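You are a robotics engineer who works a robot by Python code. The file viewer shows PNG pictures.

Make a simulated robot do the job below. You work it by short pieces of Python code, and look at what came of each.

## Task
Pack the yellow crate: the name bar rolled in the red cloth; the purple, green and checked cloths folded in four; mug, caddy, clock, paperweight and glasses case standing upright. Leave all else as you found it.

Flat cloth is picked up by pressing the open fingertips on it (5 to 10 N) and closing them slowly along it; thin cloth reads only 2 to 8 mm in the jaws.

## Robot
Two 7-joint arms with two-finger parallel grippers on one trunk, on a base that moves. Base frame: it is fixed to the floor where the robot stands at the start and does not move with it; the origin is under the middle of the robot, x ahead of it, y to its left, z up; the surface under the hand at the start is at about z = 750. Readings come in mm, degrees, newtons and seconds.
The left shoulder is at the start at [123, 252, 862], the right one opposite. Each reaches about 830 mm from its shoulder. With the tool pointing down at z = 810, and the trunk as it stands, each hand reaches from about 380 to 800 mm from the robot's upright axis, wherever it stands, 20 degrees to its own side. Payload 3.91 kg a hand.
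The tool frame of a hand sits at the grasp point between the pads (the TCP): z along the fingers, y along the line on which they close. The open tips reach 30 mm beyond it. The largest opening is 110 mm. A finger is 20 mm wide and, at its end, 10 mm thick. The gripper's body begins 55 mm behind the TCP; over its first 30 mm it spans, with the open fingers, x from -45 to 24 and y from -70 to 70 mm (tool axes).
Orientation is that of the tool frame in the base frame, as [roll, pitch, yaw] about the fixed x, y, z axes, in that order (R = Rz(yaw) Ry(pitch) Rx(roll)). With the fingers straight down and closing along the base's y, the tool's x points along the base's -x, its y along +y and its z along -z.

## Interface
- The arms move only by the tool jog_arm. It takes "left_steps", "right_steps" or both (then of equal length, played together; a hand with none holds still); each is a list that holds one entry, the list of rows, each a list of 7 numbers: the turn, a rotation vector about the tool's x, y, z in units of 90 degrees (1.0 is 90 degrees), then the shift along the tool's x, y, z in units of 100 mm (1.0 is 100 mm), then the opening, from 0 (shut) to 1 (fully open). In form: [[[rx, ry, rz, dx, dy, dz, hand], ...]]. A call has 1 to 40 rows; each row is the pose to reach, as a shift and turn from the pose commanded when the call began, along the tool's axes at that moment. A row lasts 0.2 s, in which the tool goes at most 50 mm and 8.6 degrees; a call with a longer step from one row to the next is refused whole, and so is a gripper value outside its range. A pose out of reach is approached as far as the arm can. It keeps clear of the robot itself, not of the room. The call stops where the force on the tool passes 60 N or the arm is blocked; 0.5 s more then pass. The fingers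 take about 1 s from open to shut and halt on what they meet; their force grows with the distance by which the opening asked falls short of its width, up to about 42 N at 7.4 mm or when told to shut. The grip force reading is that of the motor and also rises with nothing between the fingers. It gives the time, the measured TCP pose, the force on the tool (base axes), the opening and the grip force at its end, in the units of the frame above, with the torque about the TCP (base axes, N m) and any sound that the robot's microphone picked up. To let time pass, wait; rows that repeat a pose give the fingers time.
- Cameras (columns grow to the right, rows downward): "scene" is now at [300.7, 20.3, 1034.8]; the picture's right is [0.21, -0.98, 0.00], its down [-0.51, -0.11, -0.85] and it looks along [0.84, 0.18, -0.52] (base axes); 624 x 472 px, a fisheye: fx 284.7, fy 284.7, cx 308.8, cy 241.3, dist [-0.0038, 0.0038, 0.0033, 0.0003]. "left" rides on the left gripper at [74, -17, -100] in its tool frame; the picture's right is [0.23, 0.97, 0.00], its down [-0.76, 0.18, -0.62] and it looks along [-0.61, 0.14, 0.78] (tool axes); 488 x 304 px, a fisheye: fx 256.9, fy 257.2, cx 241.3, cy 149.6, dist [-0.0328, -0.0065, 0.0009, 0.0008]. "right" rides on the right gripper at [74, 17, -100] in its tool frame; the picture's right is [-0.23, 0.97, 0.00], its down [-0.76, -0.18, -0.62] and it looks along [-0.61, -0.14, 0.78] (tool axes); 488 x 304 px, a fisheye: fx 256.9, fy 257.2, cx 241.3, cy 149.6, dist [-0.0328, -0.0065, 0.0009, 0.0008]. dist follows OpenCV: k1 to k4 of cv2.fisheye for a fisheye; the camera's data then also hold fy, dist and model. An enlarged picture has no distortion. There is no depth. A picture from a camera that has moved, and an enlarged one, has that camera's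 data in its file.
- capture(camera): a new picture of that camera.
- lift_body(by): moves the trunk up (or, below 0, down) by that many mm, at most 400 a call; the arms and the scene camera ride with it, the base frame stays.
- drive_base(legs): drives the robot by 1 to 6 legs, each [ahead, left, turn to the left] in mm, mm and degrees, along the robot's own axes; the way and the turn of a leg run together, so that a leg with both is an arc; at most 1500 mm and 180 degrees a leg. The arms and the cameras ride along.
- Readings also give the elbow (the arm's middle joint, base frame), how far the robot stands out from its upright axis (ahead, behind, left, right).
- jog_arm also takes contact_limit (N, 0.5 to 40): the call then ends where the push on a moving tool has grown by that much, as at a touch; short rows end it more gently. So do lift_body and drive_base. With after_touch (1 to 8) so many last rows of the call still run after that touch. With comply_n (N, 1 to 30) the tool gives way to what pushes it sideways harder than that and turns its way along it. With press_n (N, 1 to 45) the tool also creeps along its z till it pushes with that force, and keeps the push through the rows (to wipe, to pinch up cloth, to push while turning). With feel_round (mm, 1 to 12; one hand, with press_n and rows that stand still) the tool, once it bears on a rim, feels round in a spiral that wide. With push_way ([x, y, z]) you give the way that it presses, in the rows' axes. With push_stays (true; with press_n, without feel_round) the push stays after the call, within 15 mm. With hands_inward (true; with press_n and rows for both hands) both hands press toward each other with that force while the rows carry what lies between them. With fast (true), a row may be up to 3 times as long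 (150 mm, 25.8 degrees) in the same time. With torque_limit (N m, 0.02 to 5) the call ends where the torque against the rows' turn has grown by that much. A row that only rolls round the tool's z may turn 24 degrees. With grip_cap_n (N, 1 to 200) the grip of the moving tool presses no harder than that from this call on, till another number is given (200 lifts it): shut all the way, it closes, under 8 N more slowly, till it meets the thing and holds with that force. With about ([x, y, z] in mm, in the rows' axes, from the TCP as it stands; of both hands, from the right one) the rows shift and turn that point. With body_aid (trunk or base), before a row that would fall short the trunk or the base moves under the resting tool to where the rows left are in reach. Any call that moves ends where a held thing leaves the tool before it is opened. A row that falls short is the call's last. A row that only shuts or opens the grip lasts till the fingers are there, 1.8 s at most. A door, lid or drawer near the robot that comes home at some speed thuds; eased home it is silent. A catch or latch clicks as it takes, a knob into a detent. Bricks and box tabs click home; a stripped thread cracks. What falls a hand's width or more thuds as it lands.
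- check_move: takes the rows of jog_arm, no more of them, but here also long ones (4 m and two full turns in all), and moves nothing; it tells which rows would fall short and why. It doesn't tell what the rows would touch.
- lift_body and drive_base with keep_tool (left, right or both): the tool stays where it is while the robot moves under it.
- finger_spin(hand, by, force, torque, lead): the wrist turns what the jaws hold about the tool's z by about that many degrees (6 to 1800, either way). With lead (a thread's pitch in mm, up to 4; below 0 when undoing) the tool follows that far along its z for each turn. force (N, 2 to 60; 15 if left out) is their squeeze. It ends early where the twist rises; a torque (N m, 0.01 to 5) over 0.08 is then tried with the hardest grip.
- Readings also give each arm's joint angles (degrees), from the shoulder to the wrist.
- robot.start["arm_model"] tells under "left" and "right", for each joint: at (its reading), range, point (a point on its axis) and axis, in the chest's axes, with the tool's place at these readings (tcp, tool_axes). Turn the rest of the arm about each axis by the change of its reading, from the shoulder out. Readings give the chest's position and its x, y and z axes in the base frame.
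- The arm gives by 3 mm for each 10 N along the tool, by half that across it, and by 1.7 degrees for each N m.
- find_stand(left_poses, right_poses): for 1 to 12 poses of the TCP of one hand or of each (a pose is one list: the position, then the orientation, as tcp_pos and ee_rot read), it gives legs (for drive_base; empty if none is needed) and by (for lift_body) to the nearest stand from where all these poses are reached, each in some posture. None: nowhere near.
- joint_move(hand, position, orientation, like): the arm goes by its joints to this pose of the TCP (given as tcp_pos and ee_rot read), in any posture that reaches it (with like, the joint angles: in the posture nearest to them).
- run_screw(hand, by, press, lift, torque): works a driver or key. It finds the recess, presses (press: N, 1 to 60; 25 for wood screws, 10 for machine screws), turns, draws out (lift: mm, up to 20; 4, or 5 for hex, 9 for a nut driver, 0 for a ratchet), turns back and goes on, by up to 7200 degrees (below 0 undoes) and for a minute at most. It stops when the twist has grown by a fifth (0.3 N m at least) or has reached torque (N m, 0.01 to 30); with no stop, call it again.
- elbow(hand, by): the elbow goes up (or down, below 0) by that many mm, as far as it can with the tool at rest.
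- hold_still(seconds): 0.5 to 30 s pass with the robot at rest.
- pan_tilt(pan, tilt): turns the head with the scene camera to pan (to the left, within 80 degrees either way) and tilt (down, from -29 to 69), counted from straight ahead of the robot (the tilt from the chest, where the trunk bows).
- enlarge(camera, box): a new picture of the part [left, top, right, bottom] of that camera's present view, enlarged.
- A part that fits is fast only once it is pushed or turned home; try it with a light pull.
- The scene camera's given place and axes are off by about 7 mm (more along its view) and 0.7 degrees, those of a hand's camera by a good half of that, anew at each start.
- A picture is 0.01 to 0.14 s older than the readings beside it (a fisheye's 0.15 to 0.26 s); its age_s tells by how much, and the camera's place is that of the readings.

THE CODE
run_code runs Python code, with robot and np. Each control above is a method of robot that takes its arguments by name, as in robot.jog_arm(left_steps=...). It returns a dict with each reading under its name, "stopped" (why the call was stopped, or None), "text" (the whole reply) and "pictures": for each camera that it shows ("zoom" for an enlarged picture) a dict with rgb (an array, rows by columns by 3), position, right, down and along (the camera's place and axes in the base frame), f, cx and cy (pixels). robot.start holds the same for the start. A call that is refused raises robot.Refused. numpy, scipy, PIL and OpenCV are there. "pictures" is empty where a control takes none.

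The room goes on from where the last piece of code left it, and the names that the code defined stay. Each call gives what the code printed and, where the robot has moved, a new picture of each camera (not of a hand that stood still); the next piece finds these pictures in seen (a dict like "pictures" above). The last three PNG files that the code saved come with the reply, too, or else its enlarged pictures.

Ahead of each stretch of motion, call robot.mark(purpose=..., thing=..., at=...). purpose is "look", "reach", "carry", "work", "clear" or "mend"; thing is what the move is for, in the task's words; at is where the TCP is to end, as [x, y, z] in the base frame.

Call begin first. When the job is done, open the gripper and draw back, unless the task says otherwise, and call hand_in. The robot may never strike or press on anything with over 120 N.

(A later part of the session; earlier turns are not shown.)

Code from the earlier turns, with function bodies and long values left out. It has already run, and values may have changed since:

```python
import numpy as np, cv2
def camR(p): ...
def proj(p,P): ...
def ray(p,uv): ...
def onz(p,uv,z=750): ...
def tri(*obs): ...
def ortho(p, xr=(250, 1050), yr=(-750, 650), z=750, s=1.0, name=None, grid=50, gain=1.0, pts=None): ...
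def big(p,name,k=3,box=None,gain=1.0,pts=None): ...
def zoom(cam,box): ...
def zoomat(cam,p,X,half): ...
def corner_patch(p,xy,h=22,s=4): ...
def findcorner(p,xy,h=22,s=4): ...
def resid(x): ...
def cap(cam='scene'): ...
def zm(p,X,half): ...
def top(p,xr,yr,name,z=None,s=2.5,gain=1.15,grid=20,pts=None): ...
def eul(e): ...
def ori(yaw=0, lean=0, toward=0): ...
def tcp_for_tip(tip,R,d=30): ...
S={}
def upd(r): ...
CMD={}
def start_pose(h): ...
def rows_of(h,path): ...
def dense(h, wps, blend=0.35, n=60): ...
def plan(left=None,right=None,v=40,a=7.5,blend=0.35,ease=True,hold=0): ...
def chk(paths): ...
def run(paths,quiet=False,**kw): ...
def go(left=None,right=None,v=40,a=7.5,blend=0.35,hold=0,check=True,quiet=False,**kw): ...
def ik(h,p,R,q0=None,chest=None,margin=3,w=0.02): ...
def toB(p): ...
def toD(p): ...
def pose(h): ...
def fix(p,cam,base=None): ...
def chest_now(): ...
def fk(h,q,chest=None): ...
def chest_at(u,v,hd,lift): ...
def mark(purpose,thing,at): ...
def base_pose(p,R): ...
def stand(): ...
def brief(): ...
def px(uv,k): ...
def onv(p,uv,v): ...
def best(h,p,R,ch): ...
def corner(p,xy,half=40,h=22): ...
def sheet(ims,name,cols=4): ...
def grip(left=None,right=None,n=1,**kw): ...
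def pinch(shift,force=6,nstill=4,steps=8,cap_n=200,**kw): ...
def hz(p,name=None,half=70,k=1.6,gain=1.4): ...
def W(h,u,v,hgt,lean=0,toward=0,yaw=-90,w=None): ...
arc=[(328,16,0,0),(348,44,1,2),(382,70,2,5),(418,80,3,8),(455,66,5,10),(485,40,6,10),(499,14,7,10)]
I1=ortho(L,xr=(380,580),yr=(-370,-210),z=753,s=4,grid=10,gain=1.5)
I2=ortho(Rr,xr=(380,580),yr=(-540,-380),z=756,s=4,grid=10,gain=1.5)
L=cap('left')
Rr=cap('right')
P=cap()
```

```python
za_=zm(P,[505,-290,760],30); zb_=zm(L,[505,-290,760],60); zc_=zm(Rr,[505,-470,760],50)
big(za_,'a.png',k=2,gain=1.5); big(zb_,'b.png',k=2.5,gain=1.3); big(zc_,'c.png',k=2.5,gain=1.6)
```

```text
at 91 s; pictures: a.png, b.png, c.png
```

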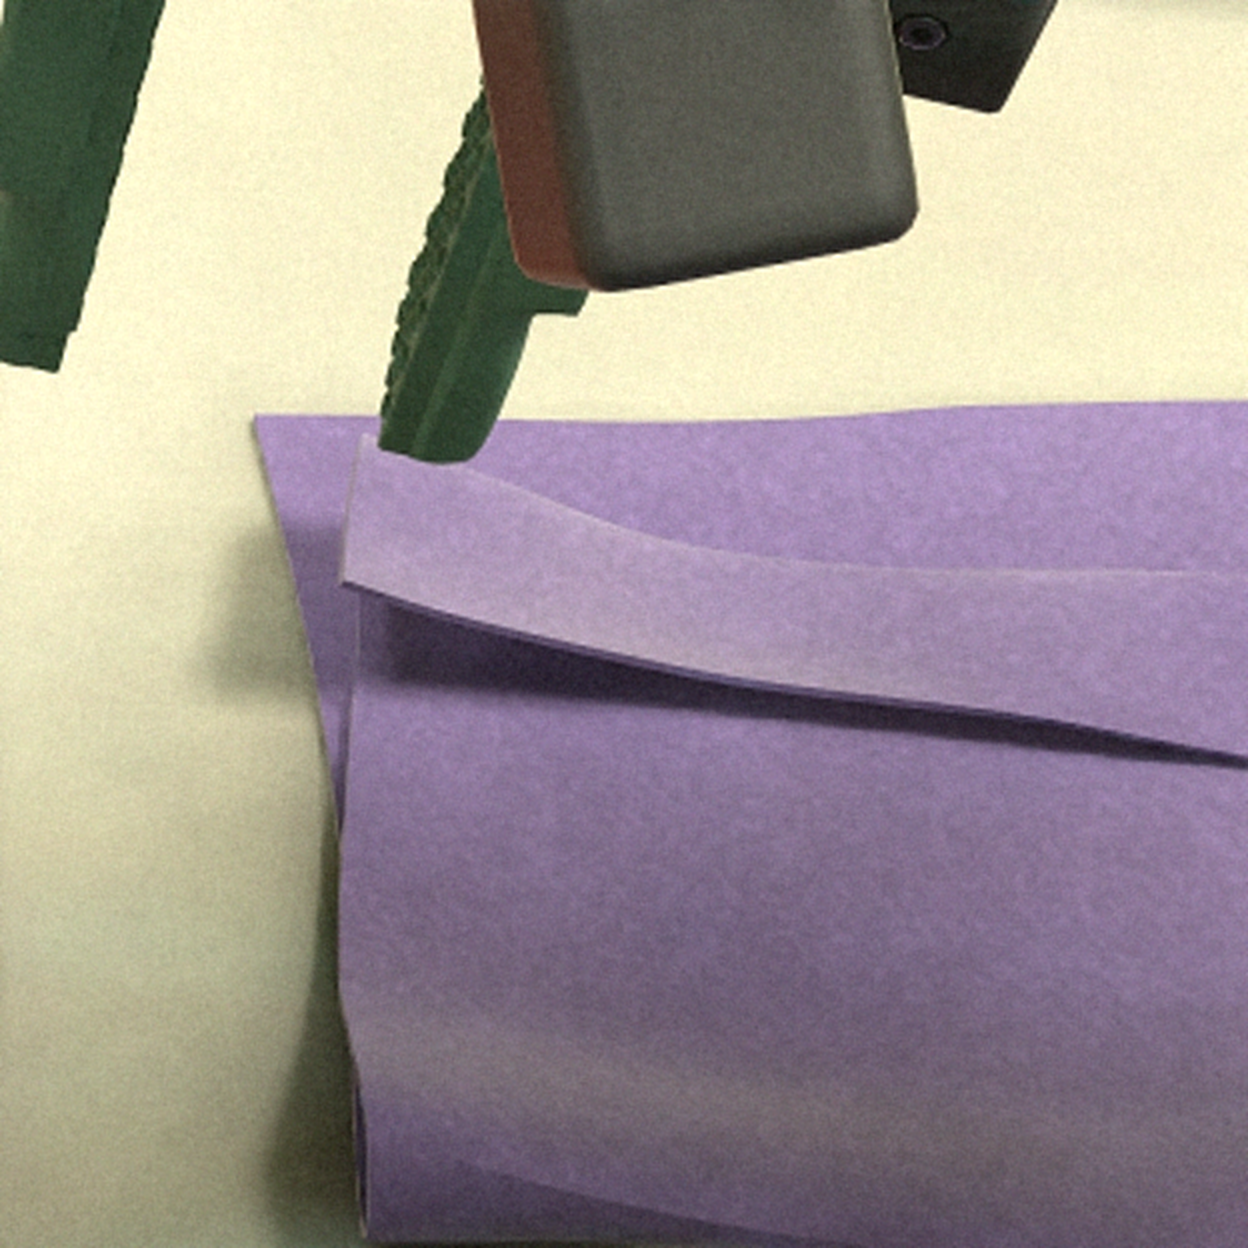

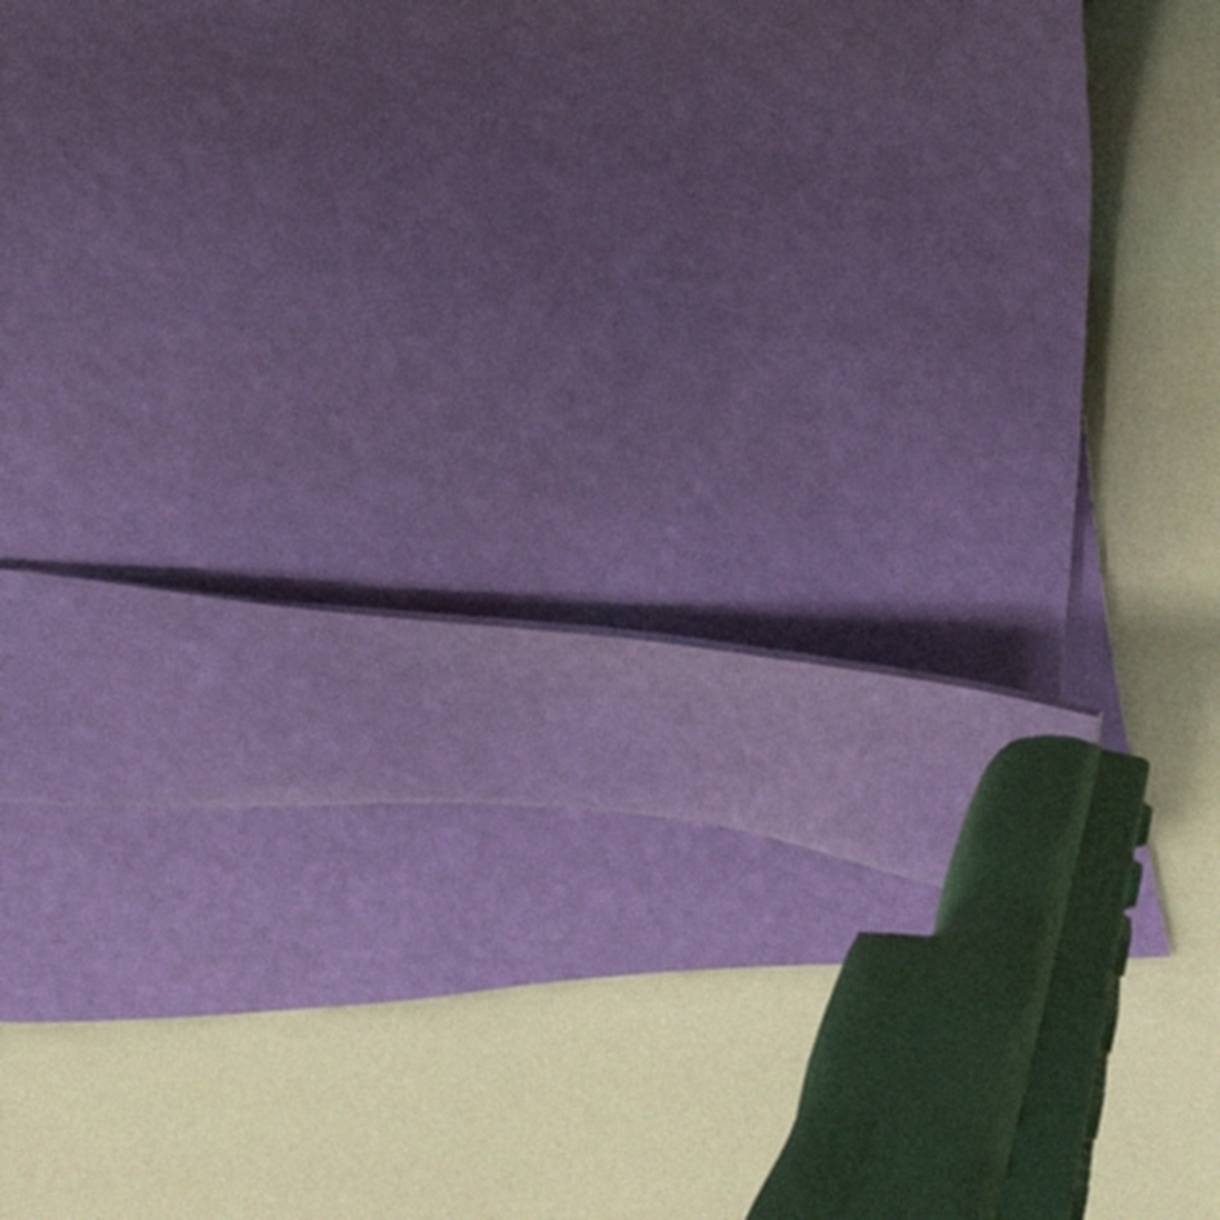

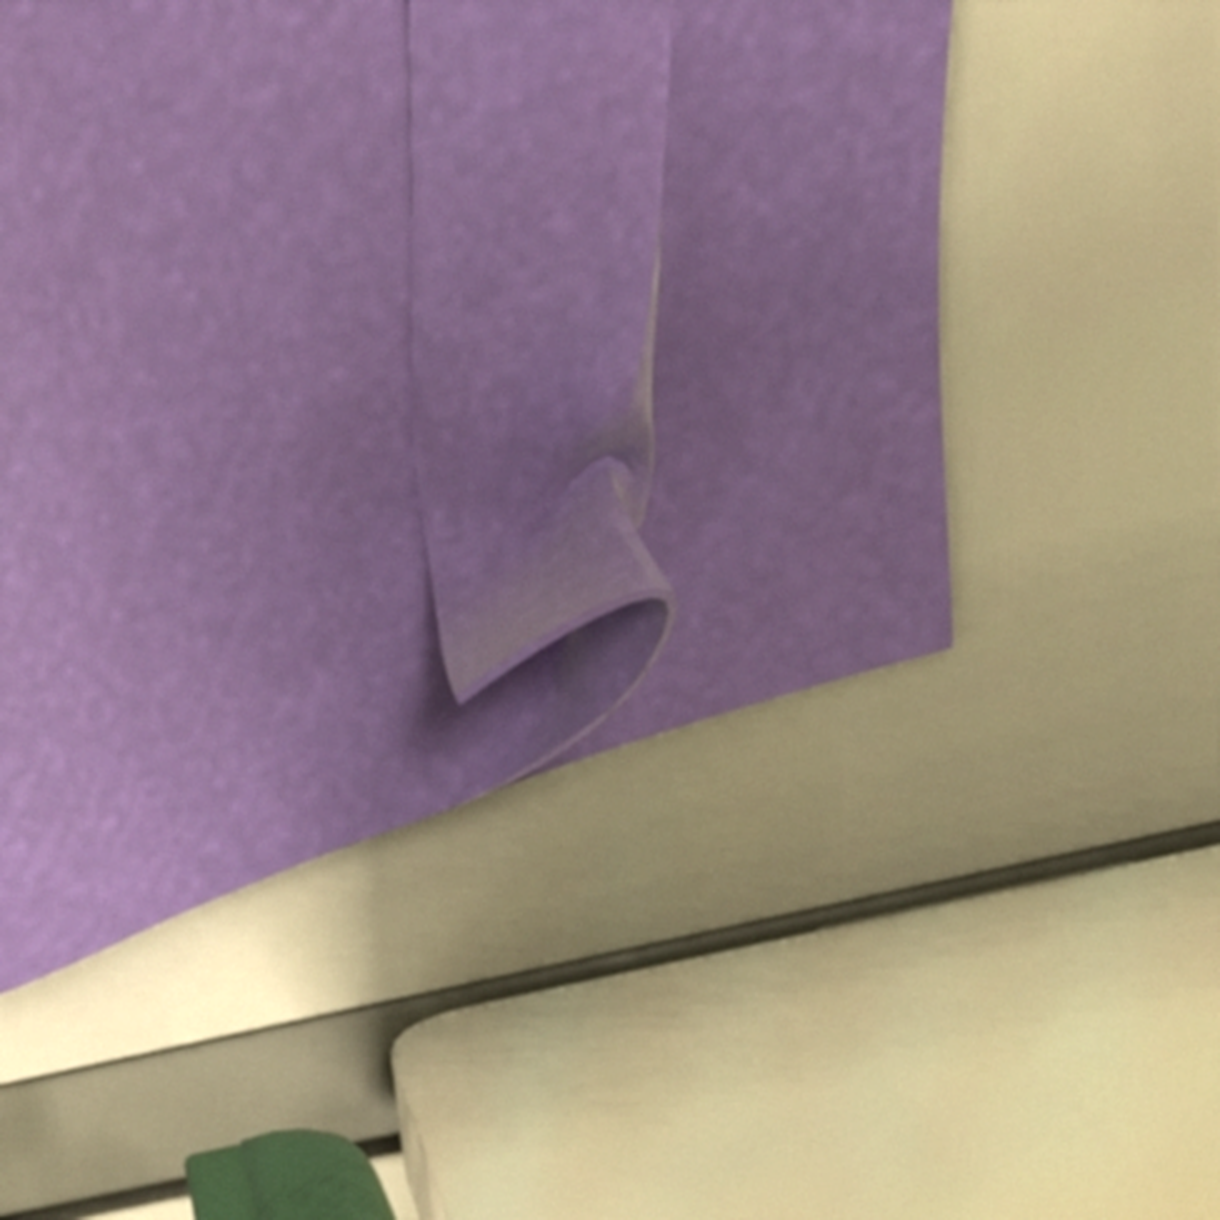

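```python
print('left corner',tri((za_,px((343,583),2)),(zb_,px((1100,713),2.5))))
print('bottom corner',tri((za_,px((255,414),2)),(zb_,px((1170,955),2.5))))
Rz=zm(Rr,[505,-400,760],110); big(Rz,'a.png',k=2.5,gain=1.5); ortho(Rr,xr=(400,580),yr=(-540,-360),z=757,s=4,grid=10,gain=1.5,name='b.png')
```

```text
left corner (array([ 492.4, -249.6,  784.3]), array([2., 2.]))
bottom corner (array([ 528. , -243.5,  767.3]), array([1.8, 1.8]))
at 91 s; pictures: a.png, b.png
```

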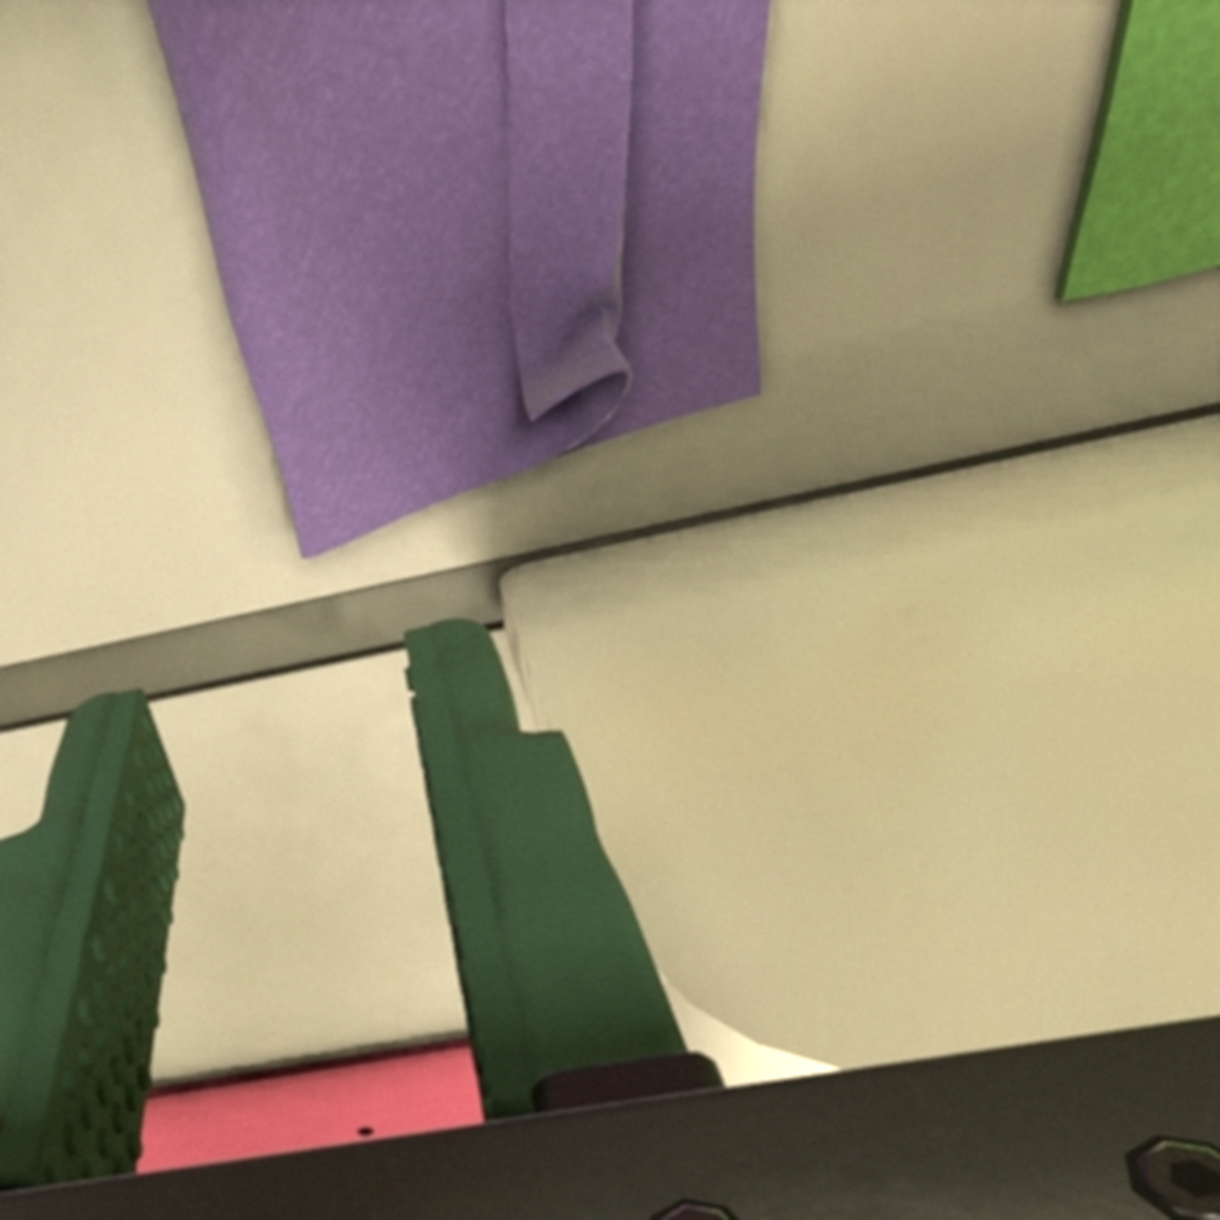

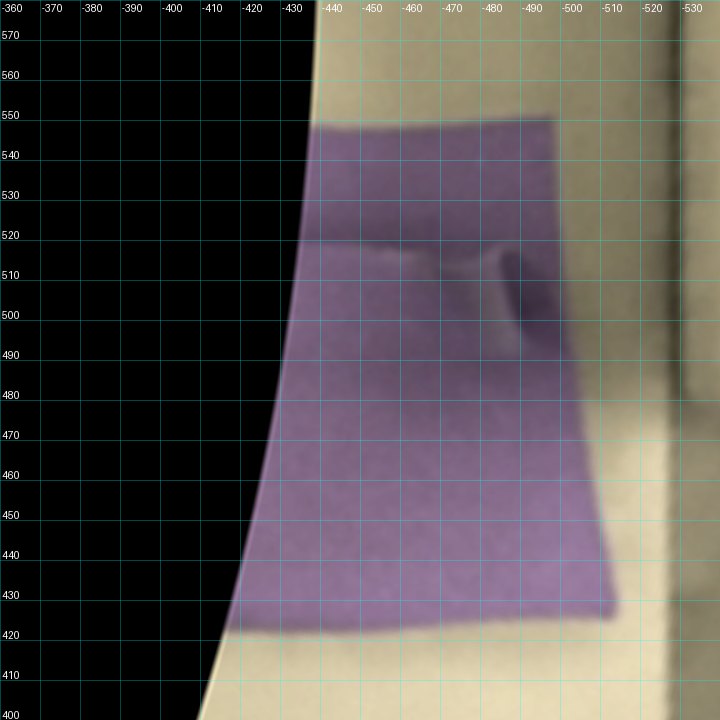

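```python
mark('mend','purple cloth',[550,-298,787])
r=go(left=[W('left',470,-285,40,yaw=0,w=46),W('left',468,-298,10,yaw=0,w=46),W('left',478,-298,6,yaw=0,w=46)],v=25,quiet=True)
r=go(left=[W('left',505,-298,6,yaw=0,w=46),W('left',530,-298,9,yaw=0,w=46),W('left',556,-298,9,yaw=0,w=46)],v=9,blend=0.2)
L=cap('left'); Rr=cap('right'); P=cap()
top(P,(350,600),(-560,-200),'a.png',s=3); big(L,'b.png',k=2.5,gain=1.5)
```

```text
Traceback (most recent call last):
  File "code46", line 4, in <module>
    r=go(left=[W('left',505,-298,6,yaw=0,w=46),W('left',530,-298,9,yaw=0,w=46),W('left',556,-298,9,yaw=0,w=46)],v=9,blend=0.2)
RuntimeError: left hand would fall short: row 4, 5, 6, 7, 8, 9, 10 (row 4: the arm would meet the robot's body; short by 4.0 mm and 0.0 degrees; no clear posture reaches the last pose from here; it does with the base 100.0 mm ahead and 0.0 to the left; it does with the tool turned by [-3.0, -30.0, 0.0] degrees about the base axes; with body_aid the robot looks for a place from which the rows are in reach)
at 93 s; pictures: scene, left
```

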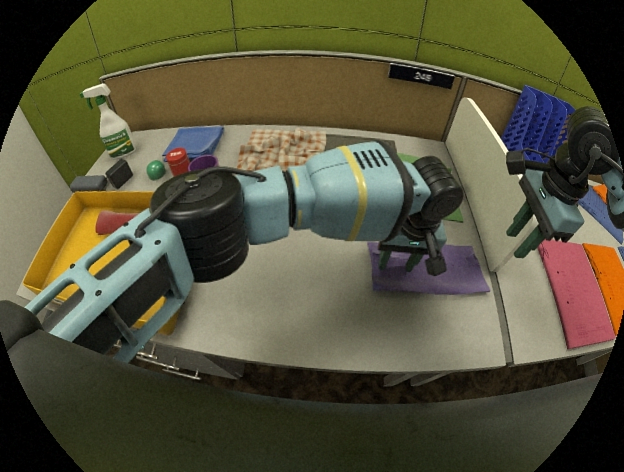

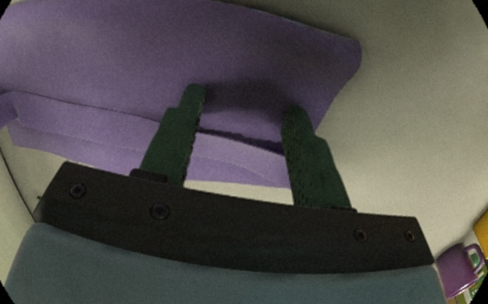

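```python
r=go(left=[W('left',505,-298,7.5,8,180,yaw=0,w=46),W('left',530,-298,11,15,180,yaw=0,w=46),W('left',556,-297,12,23,180,yaw=0,w=46)],v=9,blend=0.2)
L=cap('left'); Rr=cap('right'); P=cap()
top(P,(350,600),(-560,-200),'a.png',s=3); big(L,'b.png',k=2.5,gain=1.5)
```

```text
left tcp [ 545.7 -295.7  789.1] tip [ 557.5 -295.5  761.5] rpy [ 179.6   23.2 -179.8] F [-0.3, 0.2, 0.1] w 46.8 gf 0.0 q [109, -14, -98, 58, 60, -75, 79]
right tcp [ 431.4 -470.1  952.6] tip [ 431.4 -470.1  922.6] rpy [180.    0.1  89.8] F [0.2, -0.1, 0.1] w 32.4 gf 0.1 q [129, 63, -91, 116, -83, 95, -37]
t 95.6 stand [ -27.2 -155.9   -0.3] chest z 1097.3 stopped None ["left joints allow a turn about the tool's z of: [140.0, -110.0]"]
at 96 s; pictures: scene, left, a.png, b.png
```

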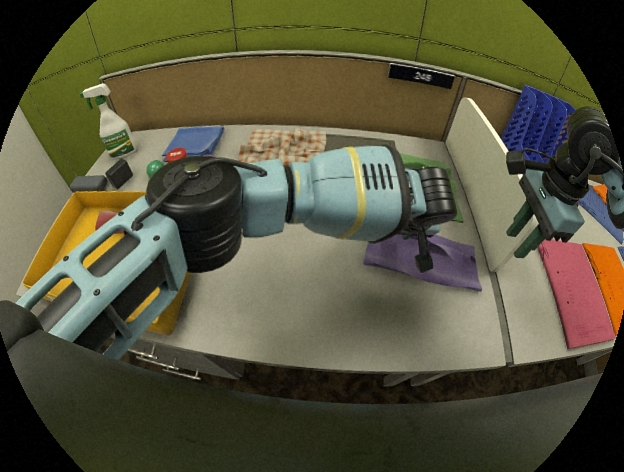

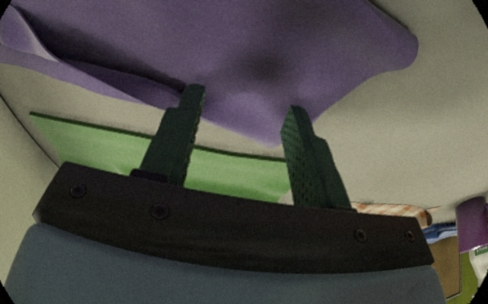

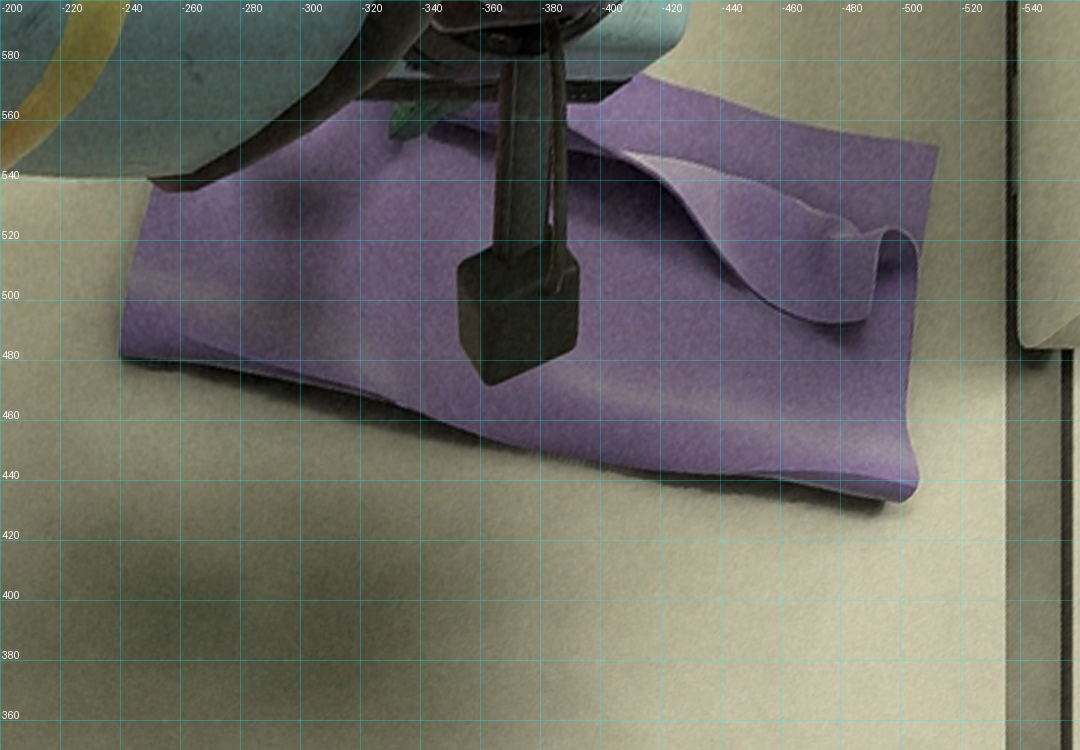

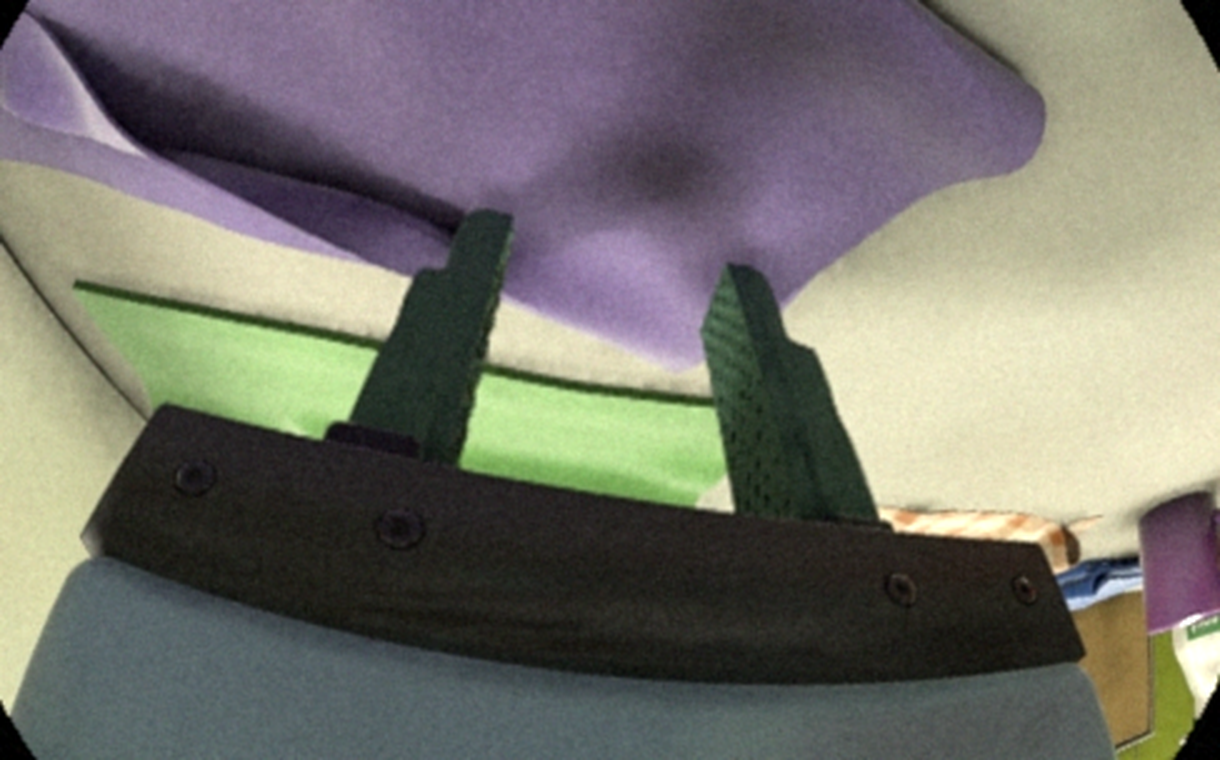

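```python
mark('reach','purple cloth',[540,-280,800])
r=go(left=[W('left',556,-294,35,22,180,yaw=0,w=44),W('left',535,-240,90,12,180,yaw=-5,w=36),W('left',515,-120,100,0,180,yaw=-12,w=34)],
     right=[W('right',430,-460,185),W('right',420,-420,215),W('right',410,-370,230)],v=35)
r=upd(robot.drive_base(legs=[[12,-130,0]])); CMD.clear(); brief()
L=cap('left'); Rr=cap('right'); P=cap()
top(P,(380,680),(-560,-180),'a.png',s=3)
```

```text
left tcp [ 515.  -119.5  880.2] tip [ 515.  -119.4  850.2] rpy [179.9  -0.1 168.3] F [-0.2, 0.0, 0.1] w 35.9 gf 0.1 q [117, 16, -87, 85, 86, -92, 57]
right tcp [ 411.4 -370.7 1012.7] tip [ 411.4 -370.8  982.7] rpy [-180.     0.2   89.9] F [0.0, -0.2, 0.2] w 32.4 gf 0.0 q [136, 49, -87, 118, -74, 98, -20]
t 97.7 stand [ -27.2 -155.9   -0.3] chest z 1097.1 stopped None ["left joints allow a turn about the tool's z of: [220.0, -110.0]", "right joints allow a turn about the tool's z of: [200.0, -150.0]"]
left tcp [ 527.  -247.1  880.1] tip [ 526.9 -247.   850.1] rpy [179.8  -0.1 168.4] F [-0.3, -0.1, 0.4] w 35.9 gf 0.1 q [117, 16, -87, 85, 86, -92, 57]
right tcp [ 423.9 -498.1 1012.8] tip [ 423.9 -498.2  982.8] rpy [-180.     0.2   89.9] F [-0.1, -0.2, 0.0] w 32.4 gf 0.0 q [136, 49, -87, 117, -74, 98, -20]
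t 99.8 stand [ -15.3 -290.5    0.1] chest z 1097.0 stopped None []
at 100 s; pictures: scene, right, left, a.png
```

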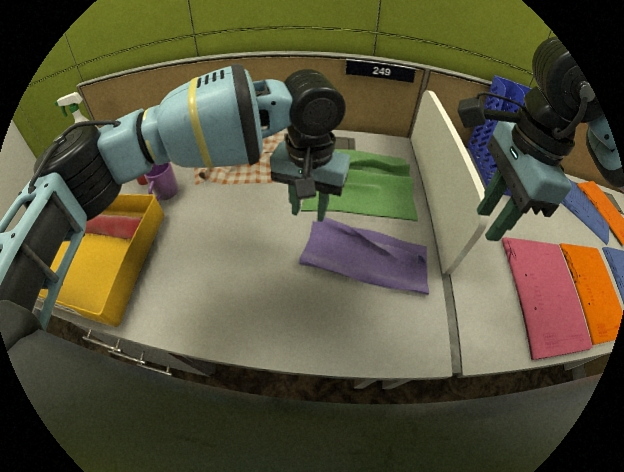

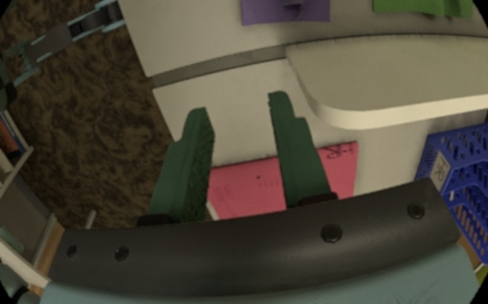

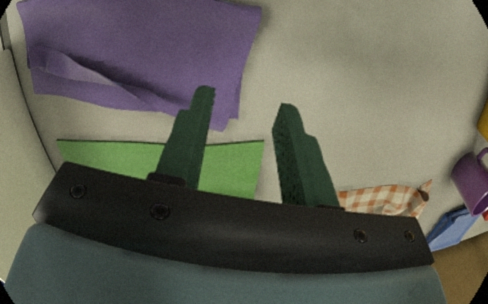

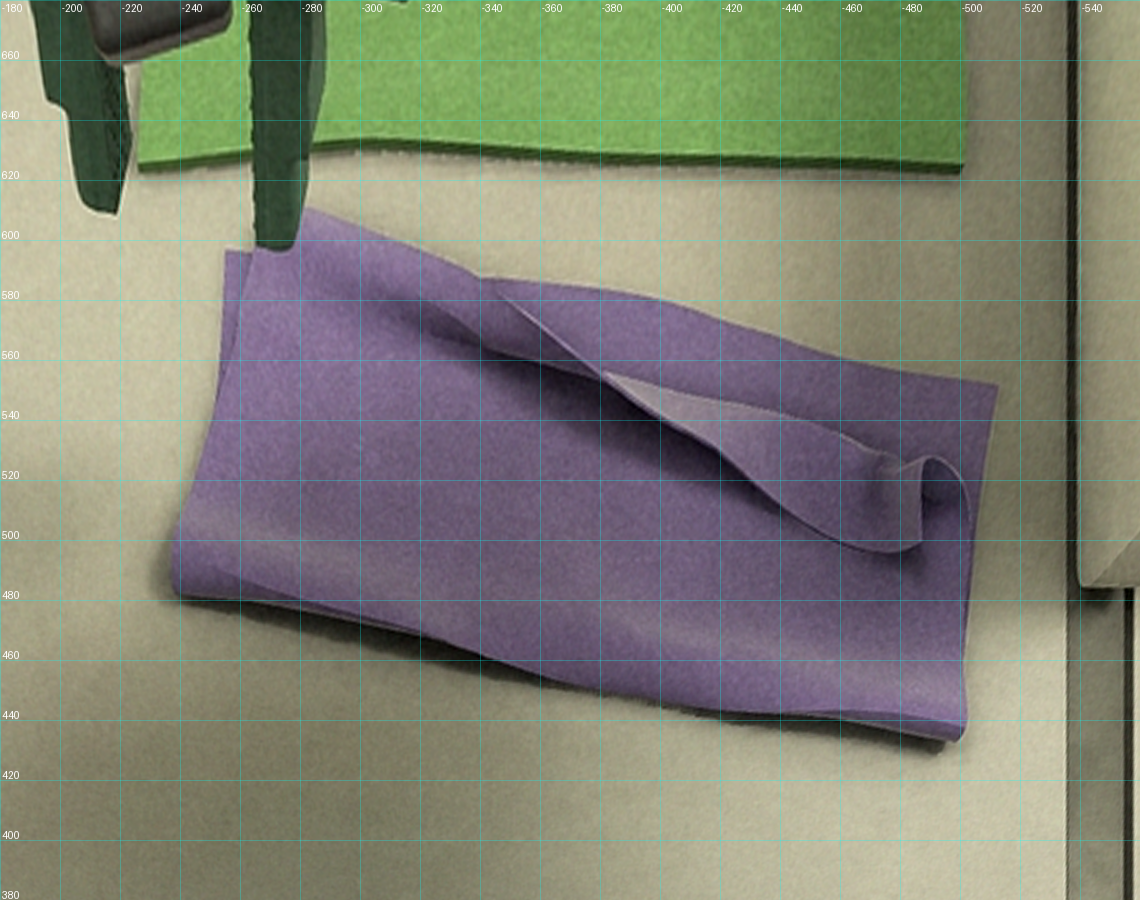

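```python
za_=zm(P,[520,-450,760],30); zb_=zm(L,[520,-450,760],45)
big(za_,'a.png',k=1.6,gain=1.7); big(zb_,'b.png',k=2,gain=1.8)
```

```text
at 100 s; pictures: a.png, b.png
```

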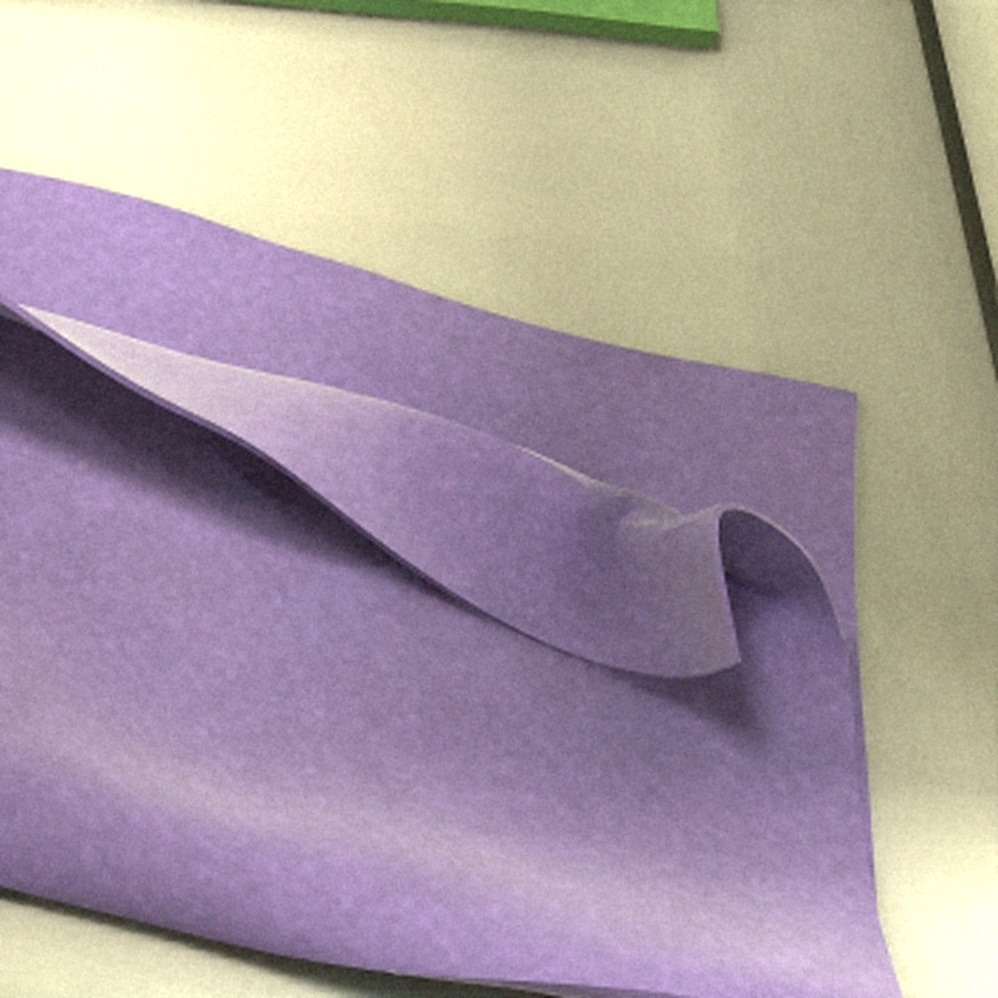

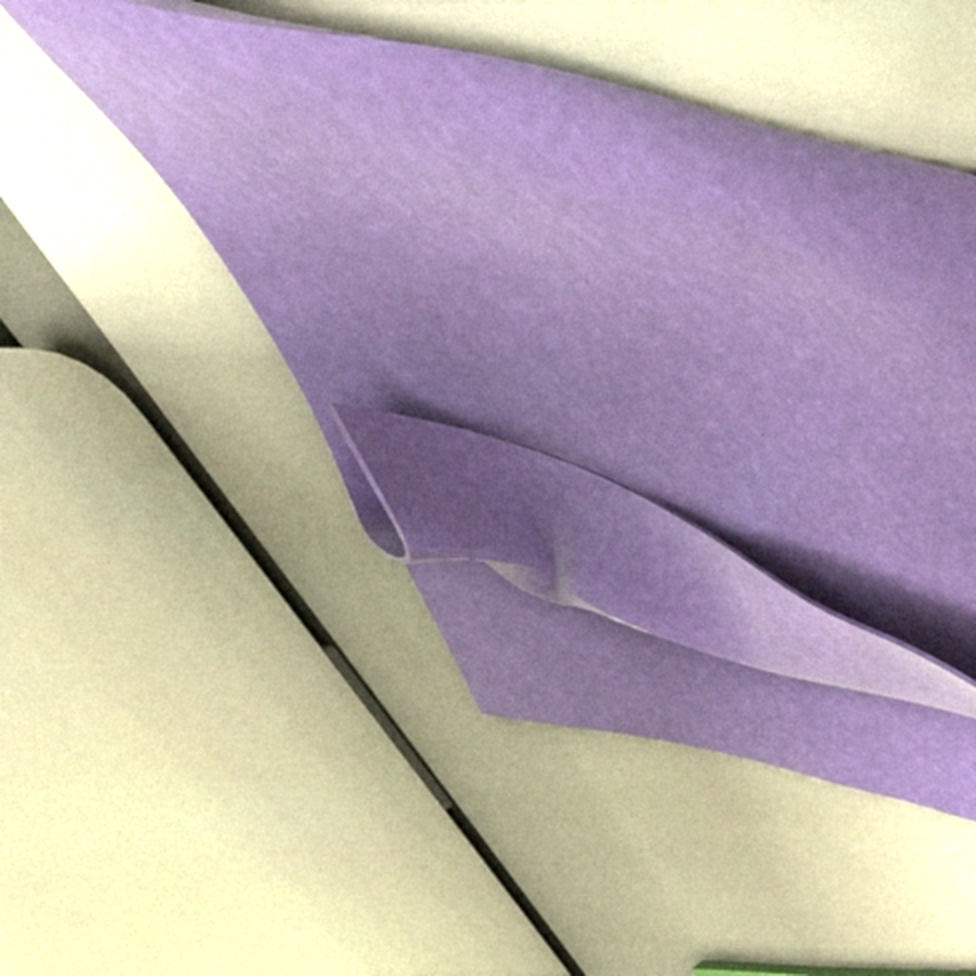

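```python
mark('mend','purple cloth',[521,-433,786])
d=np.array([0.866,-0.5,0]); A=np.array([484,-412,0.])
def Wsp(w,hgt): 
    c=A+d*w/2; return W('right',c[0],c[1],hgt+np.sin(np.radians(2.5))*w/2,2.5,150,yaw=-120,w=w)
r=go(right=[W('right',450,-440,150,yaw=-105,w=20),Wsp(12,60),Wsp(12,6)],v=35,quiet=True)
print(toD(S['right_elbow']))
r=go(right=[Wsp(12,-5)],v=3,contact_limit=3)
p,R=pose('right')
rows=[(p+R.apply([0,(w-12)/2,0]),R,w) for w in np.linspace(12,85,11)]
r=run({'right':[rows[0]]+rows+[rows[-1]]},press_n=4)
L=cap('left'); Rr=cap('right'); P=cap()
top(P,(380,680),(-560,-180),'a.png',s=3); big(Rr,'b.png',k=2.5,gain=1.5); big(zm(L,[520,-420,760],70),'c.png',k=2,gain=1.6)
```

```text
[ 359.8 -684.7 1052. ]
left tcp [ 526.9 -247.   880. ] tip [ 526.8 -246.9  850. ] rpy [179.8  -0.1 168.4] F [-0.1, 0.2, 0.1] w 35.9 gf 0.1 q [117, 16, -87, 85, 86, -92, 57]
right tcp [ 488.2 -413.7  787.5] tip [ 489.3 -414.3  757.5] rpy [177.6   0.   60.3] F [0.0, 0.1, 0.5] w 10.9 gf 2.5 q [114, 30, -101, 101, -100, 78, 12]
t 103.3 stand [ -15.3 -290.7    0.1] chest z 1097.4 stopped stopped in row 4 (right hand): the force on the tool changed by as much as was asked; the commanded pose now lies on the row's line, as far along as the tool got ["right joints allow a turn about the tool's z of: [160.0, -180.0]", "stopped in row 4 (right hand): the force on the tool changed by as much as was asked; the commanded pose now lies on the row's line, as far along as the tool got"]
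left tcp [ 526.9 -247.   880.2] tip [ 526.8 -246.9  850.2] rpy [179.8  -0.1 168.4] F [0.0, 0.0, 0.2] w 35.9 gf 0.0 q [117, 16, -87, 85, 86, -92, 57]
right tcp [ 519.7 -432.2  788.7] tip [ 520.7 -432.8  758.7] rpy [177.7   0.1  60. ] F [-0.4, -0.6, 4.8] w 85.4 gf 0.1 q [114, 31, -100, 94, -99, 78, 5]
t 106.9 stand [ -15.3 -290.7    0.1] chest z 1097.4 stopped None ["right joints allow a turn about the tool's z of: [170.0, -170.0]"]
at 107 s; pictures: scene, right, a.png, b.png, c.png
```

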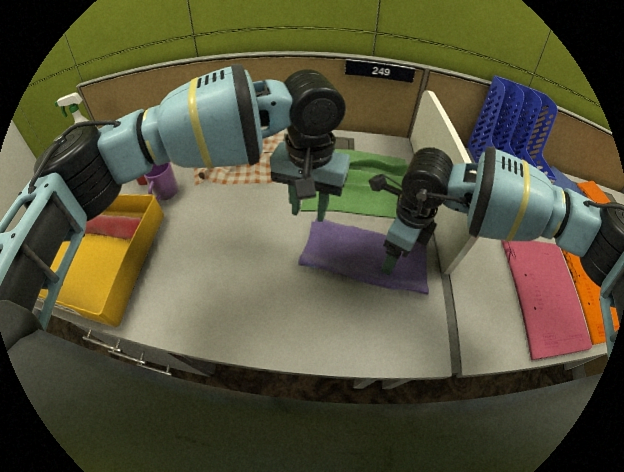

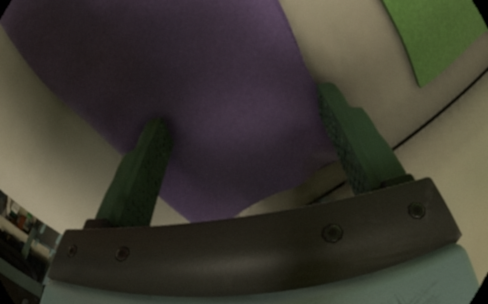

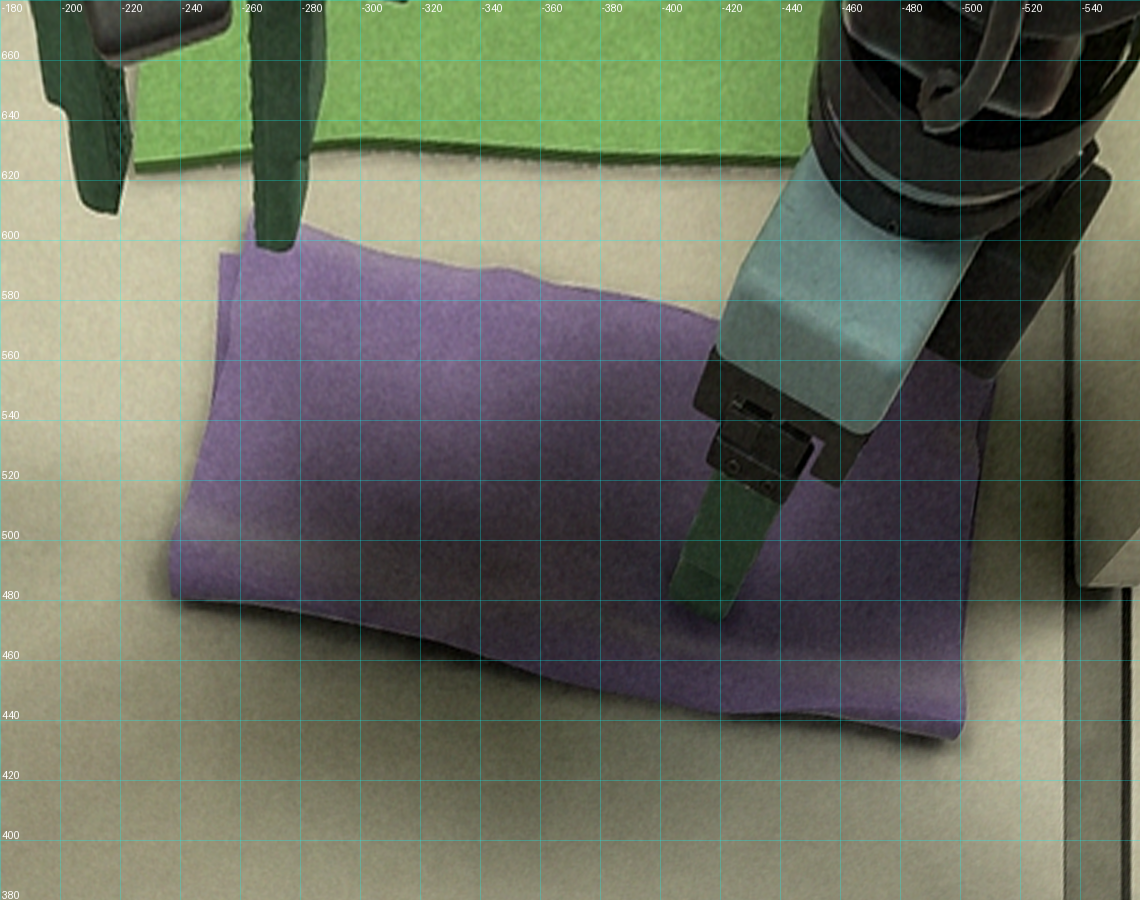

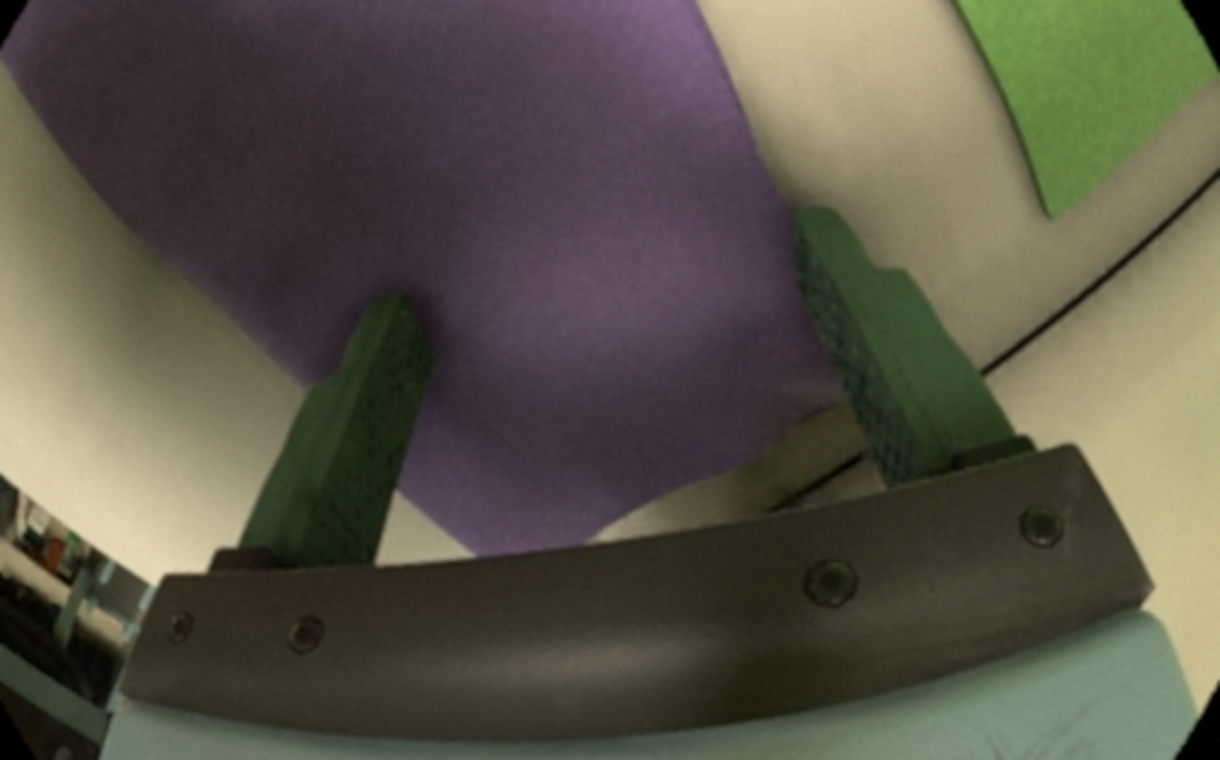

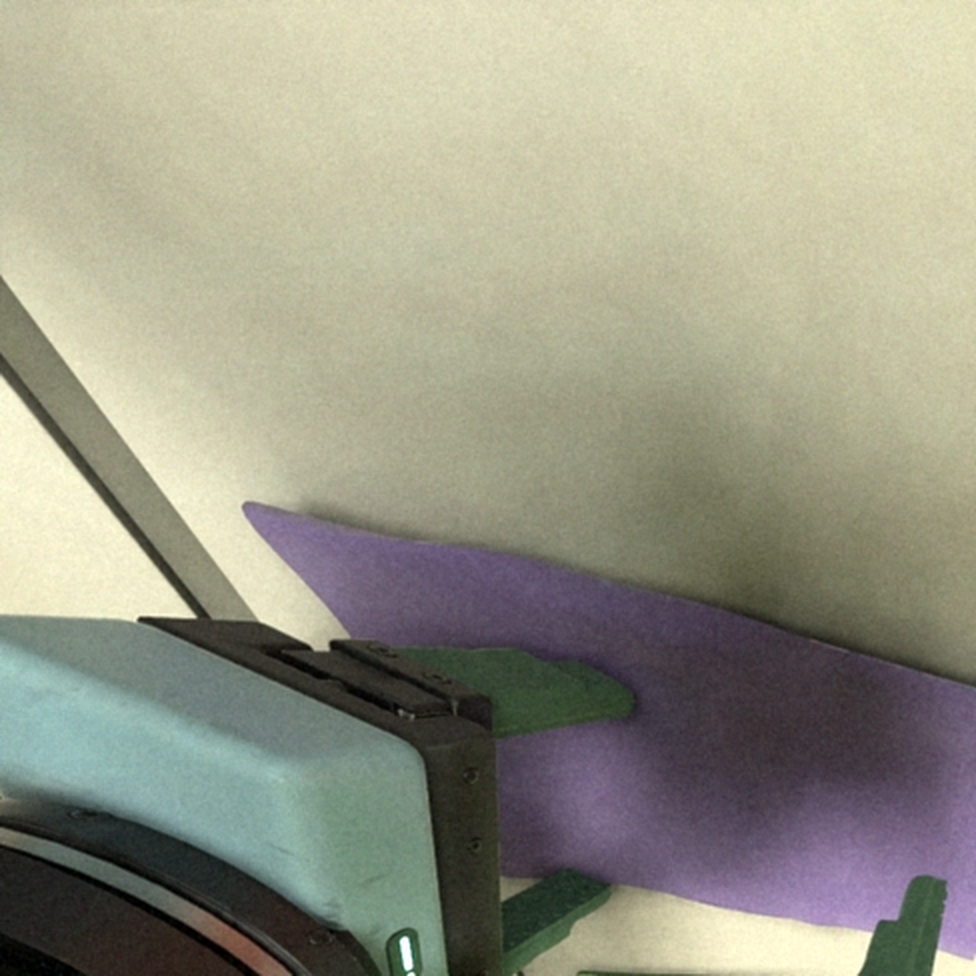

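```python
mark('reach','purple cloth',[532,-271,790])
r=go(right=[W('right',520,-433,40,2,150,yaw=-118,w=80),W('right',490,-450,130,yaw=-100,w=55),W('right',440,-475,215,w=40)],
     left=[W('left',528,-248,97,yaw=-11,w=34),W('left',531,-262,60,yaw=-10,w=34),W('left',532,-271,22,yaw=-10,w=34)],v=35)
L=cap('left'); P=cap()
ortho(L,xr=(460,620),yr=(-350,-200),z=754,s=5,grid=10,gain=1.5,name='a.png'); top(P,(380,680),(-560,-180),'b.png',s=3)
```

```text
left tcp [ 531.9 -270.9  802.4] tip [ 531.9 -271.   772.4] rpy [-179.8    0.   170.1] F [0.2, 0.2, 0.6] w 35.9 gf 0.0 q [109, 11, -90, 78, 80, -85, 57]
right tcp [ 438.6 -475.4  998. ] tip [ 438.9 -475.5  968. ] rpy [179.5   0.2  89.9] F [-0.1, 0.2, 0.0] w 41.3 gf 0.1 q [133, 45, -87, 115, -78, 97, -19]
t 108.9 stand [ -15.3 -290.7    0.1] chest z 1098.0 stopped None ["left joints allow a turn about the tool's z of: [230.0, -130.0]", "right joints allow a turn about the tool's z of: [190.0, -150.0]"]
at 109 s; pictures: scene, right, left, a.png, b.png
```

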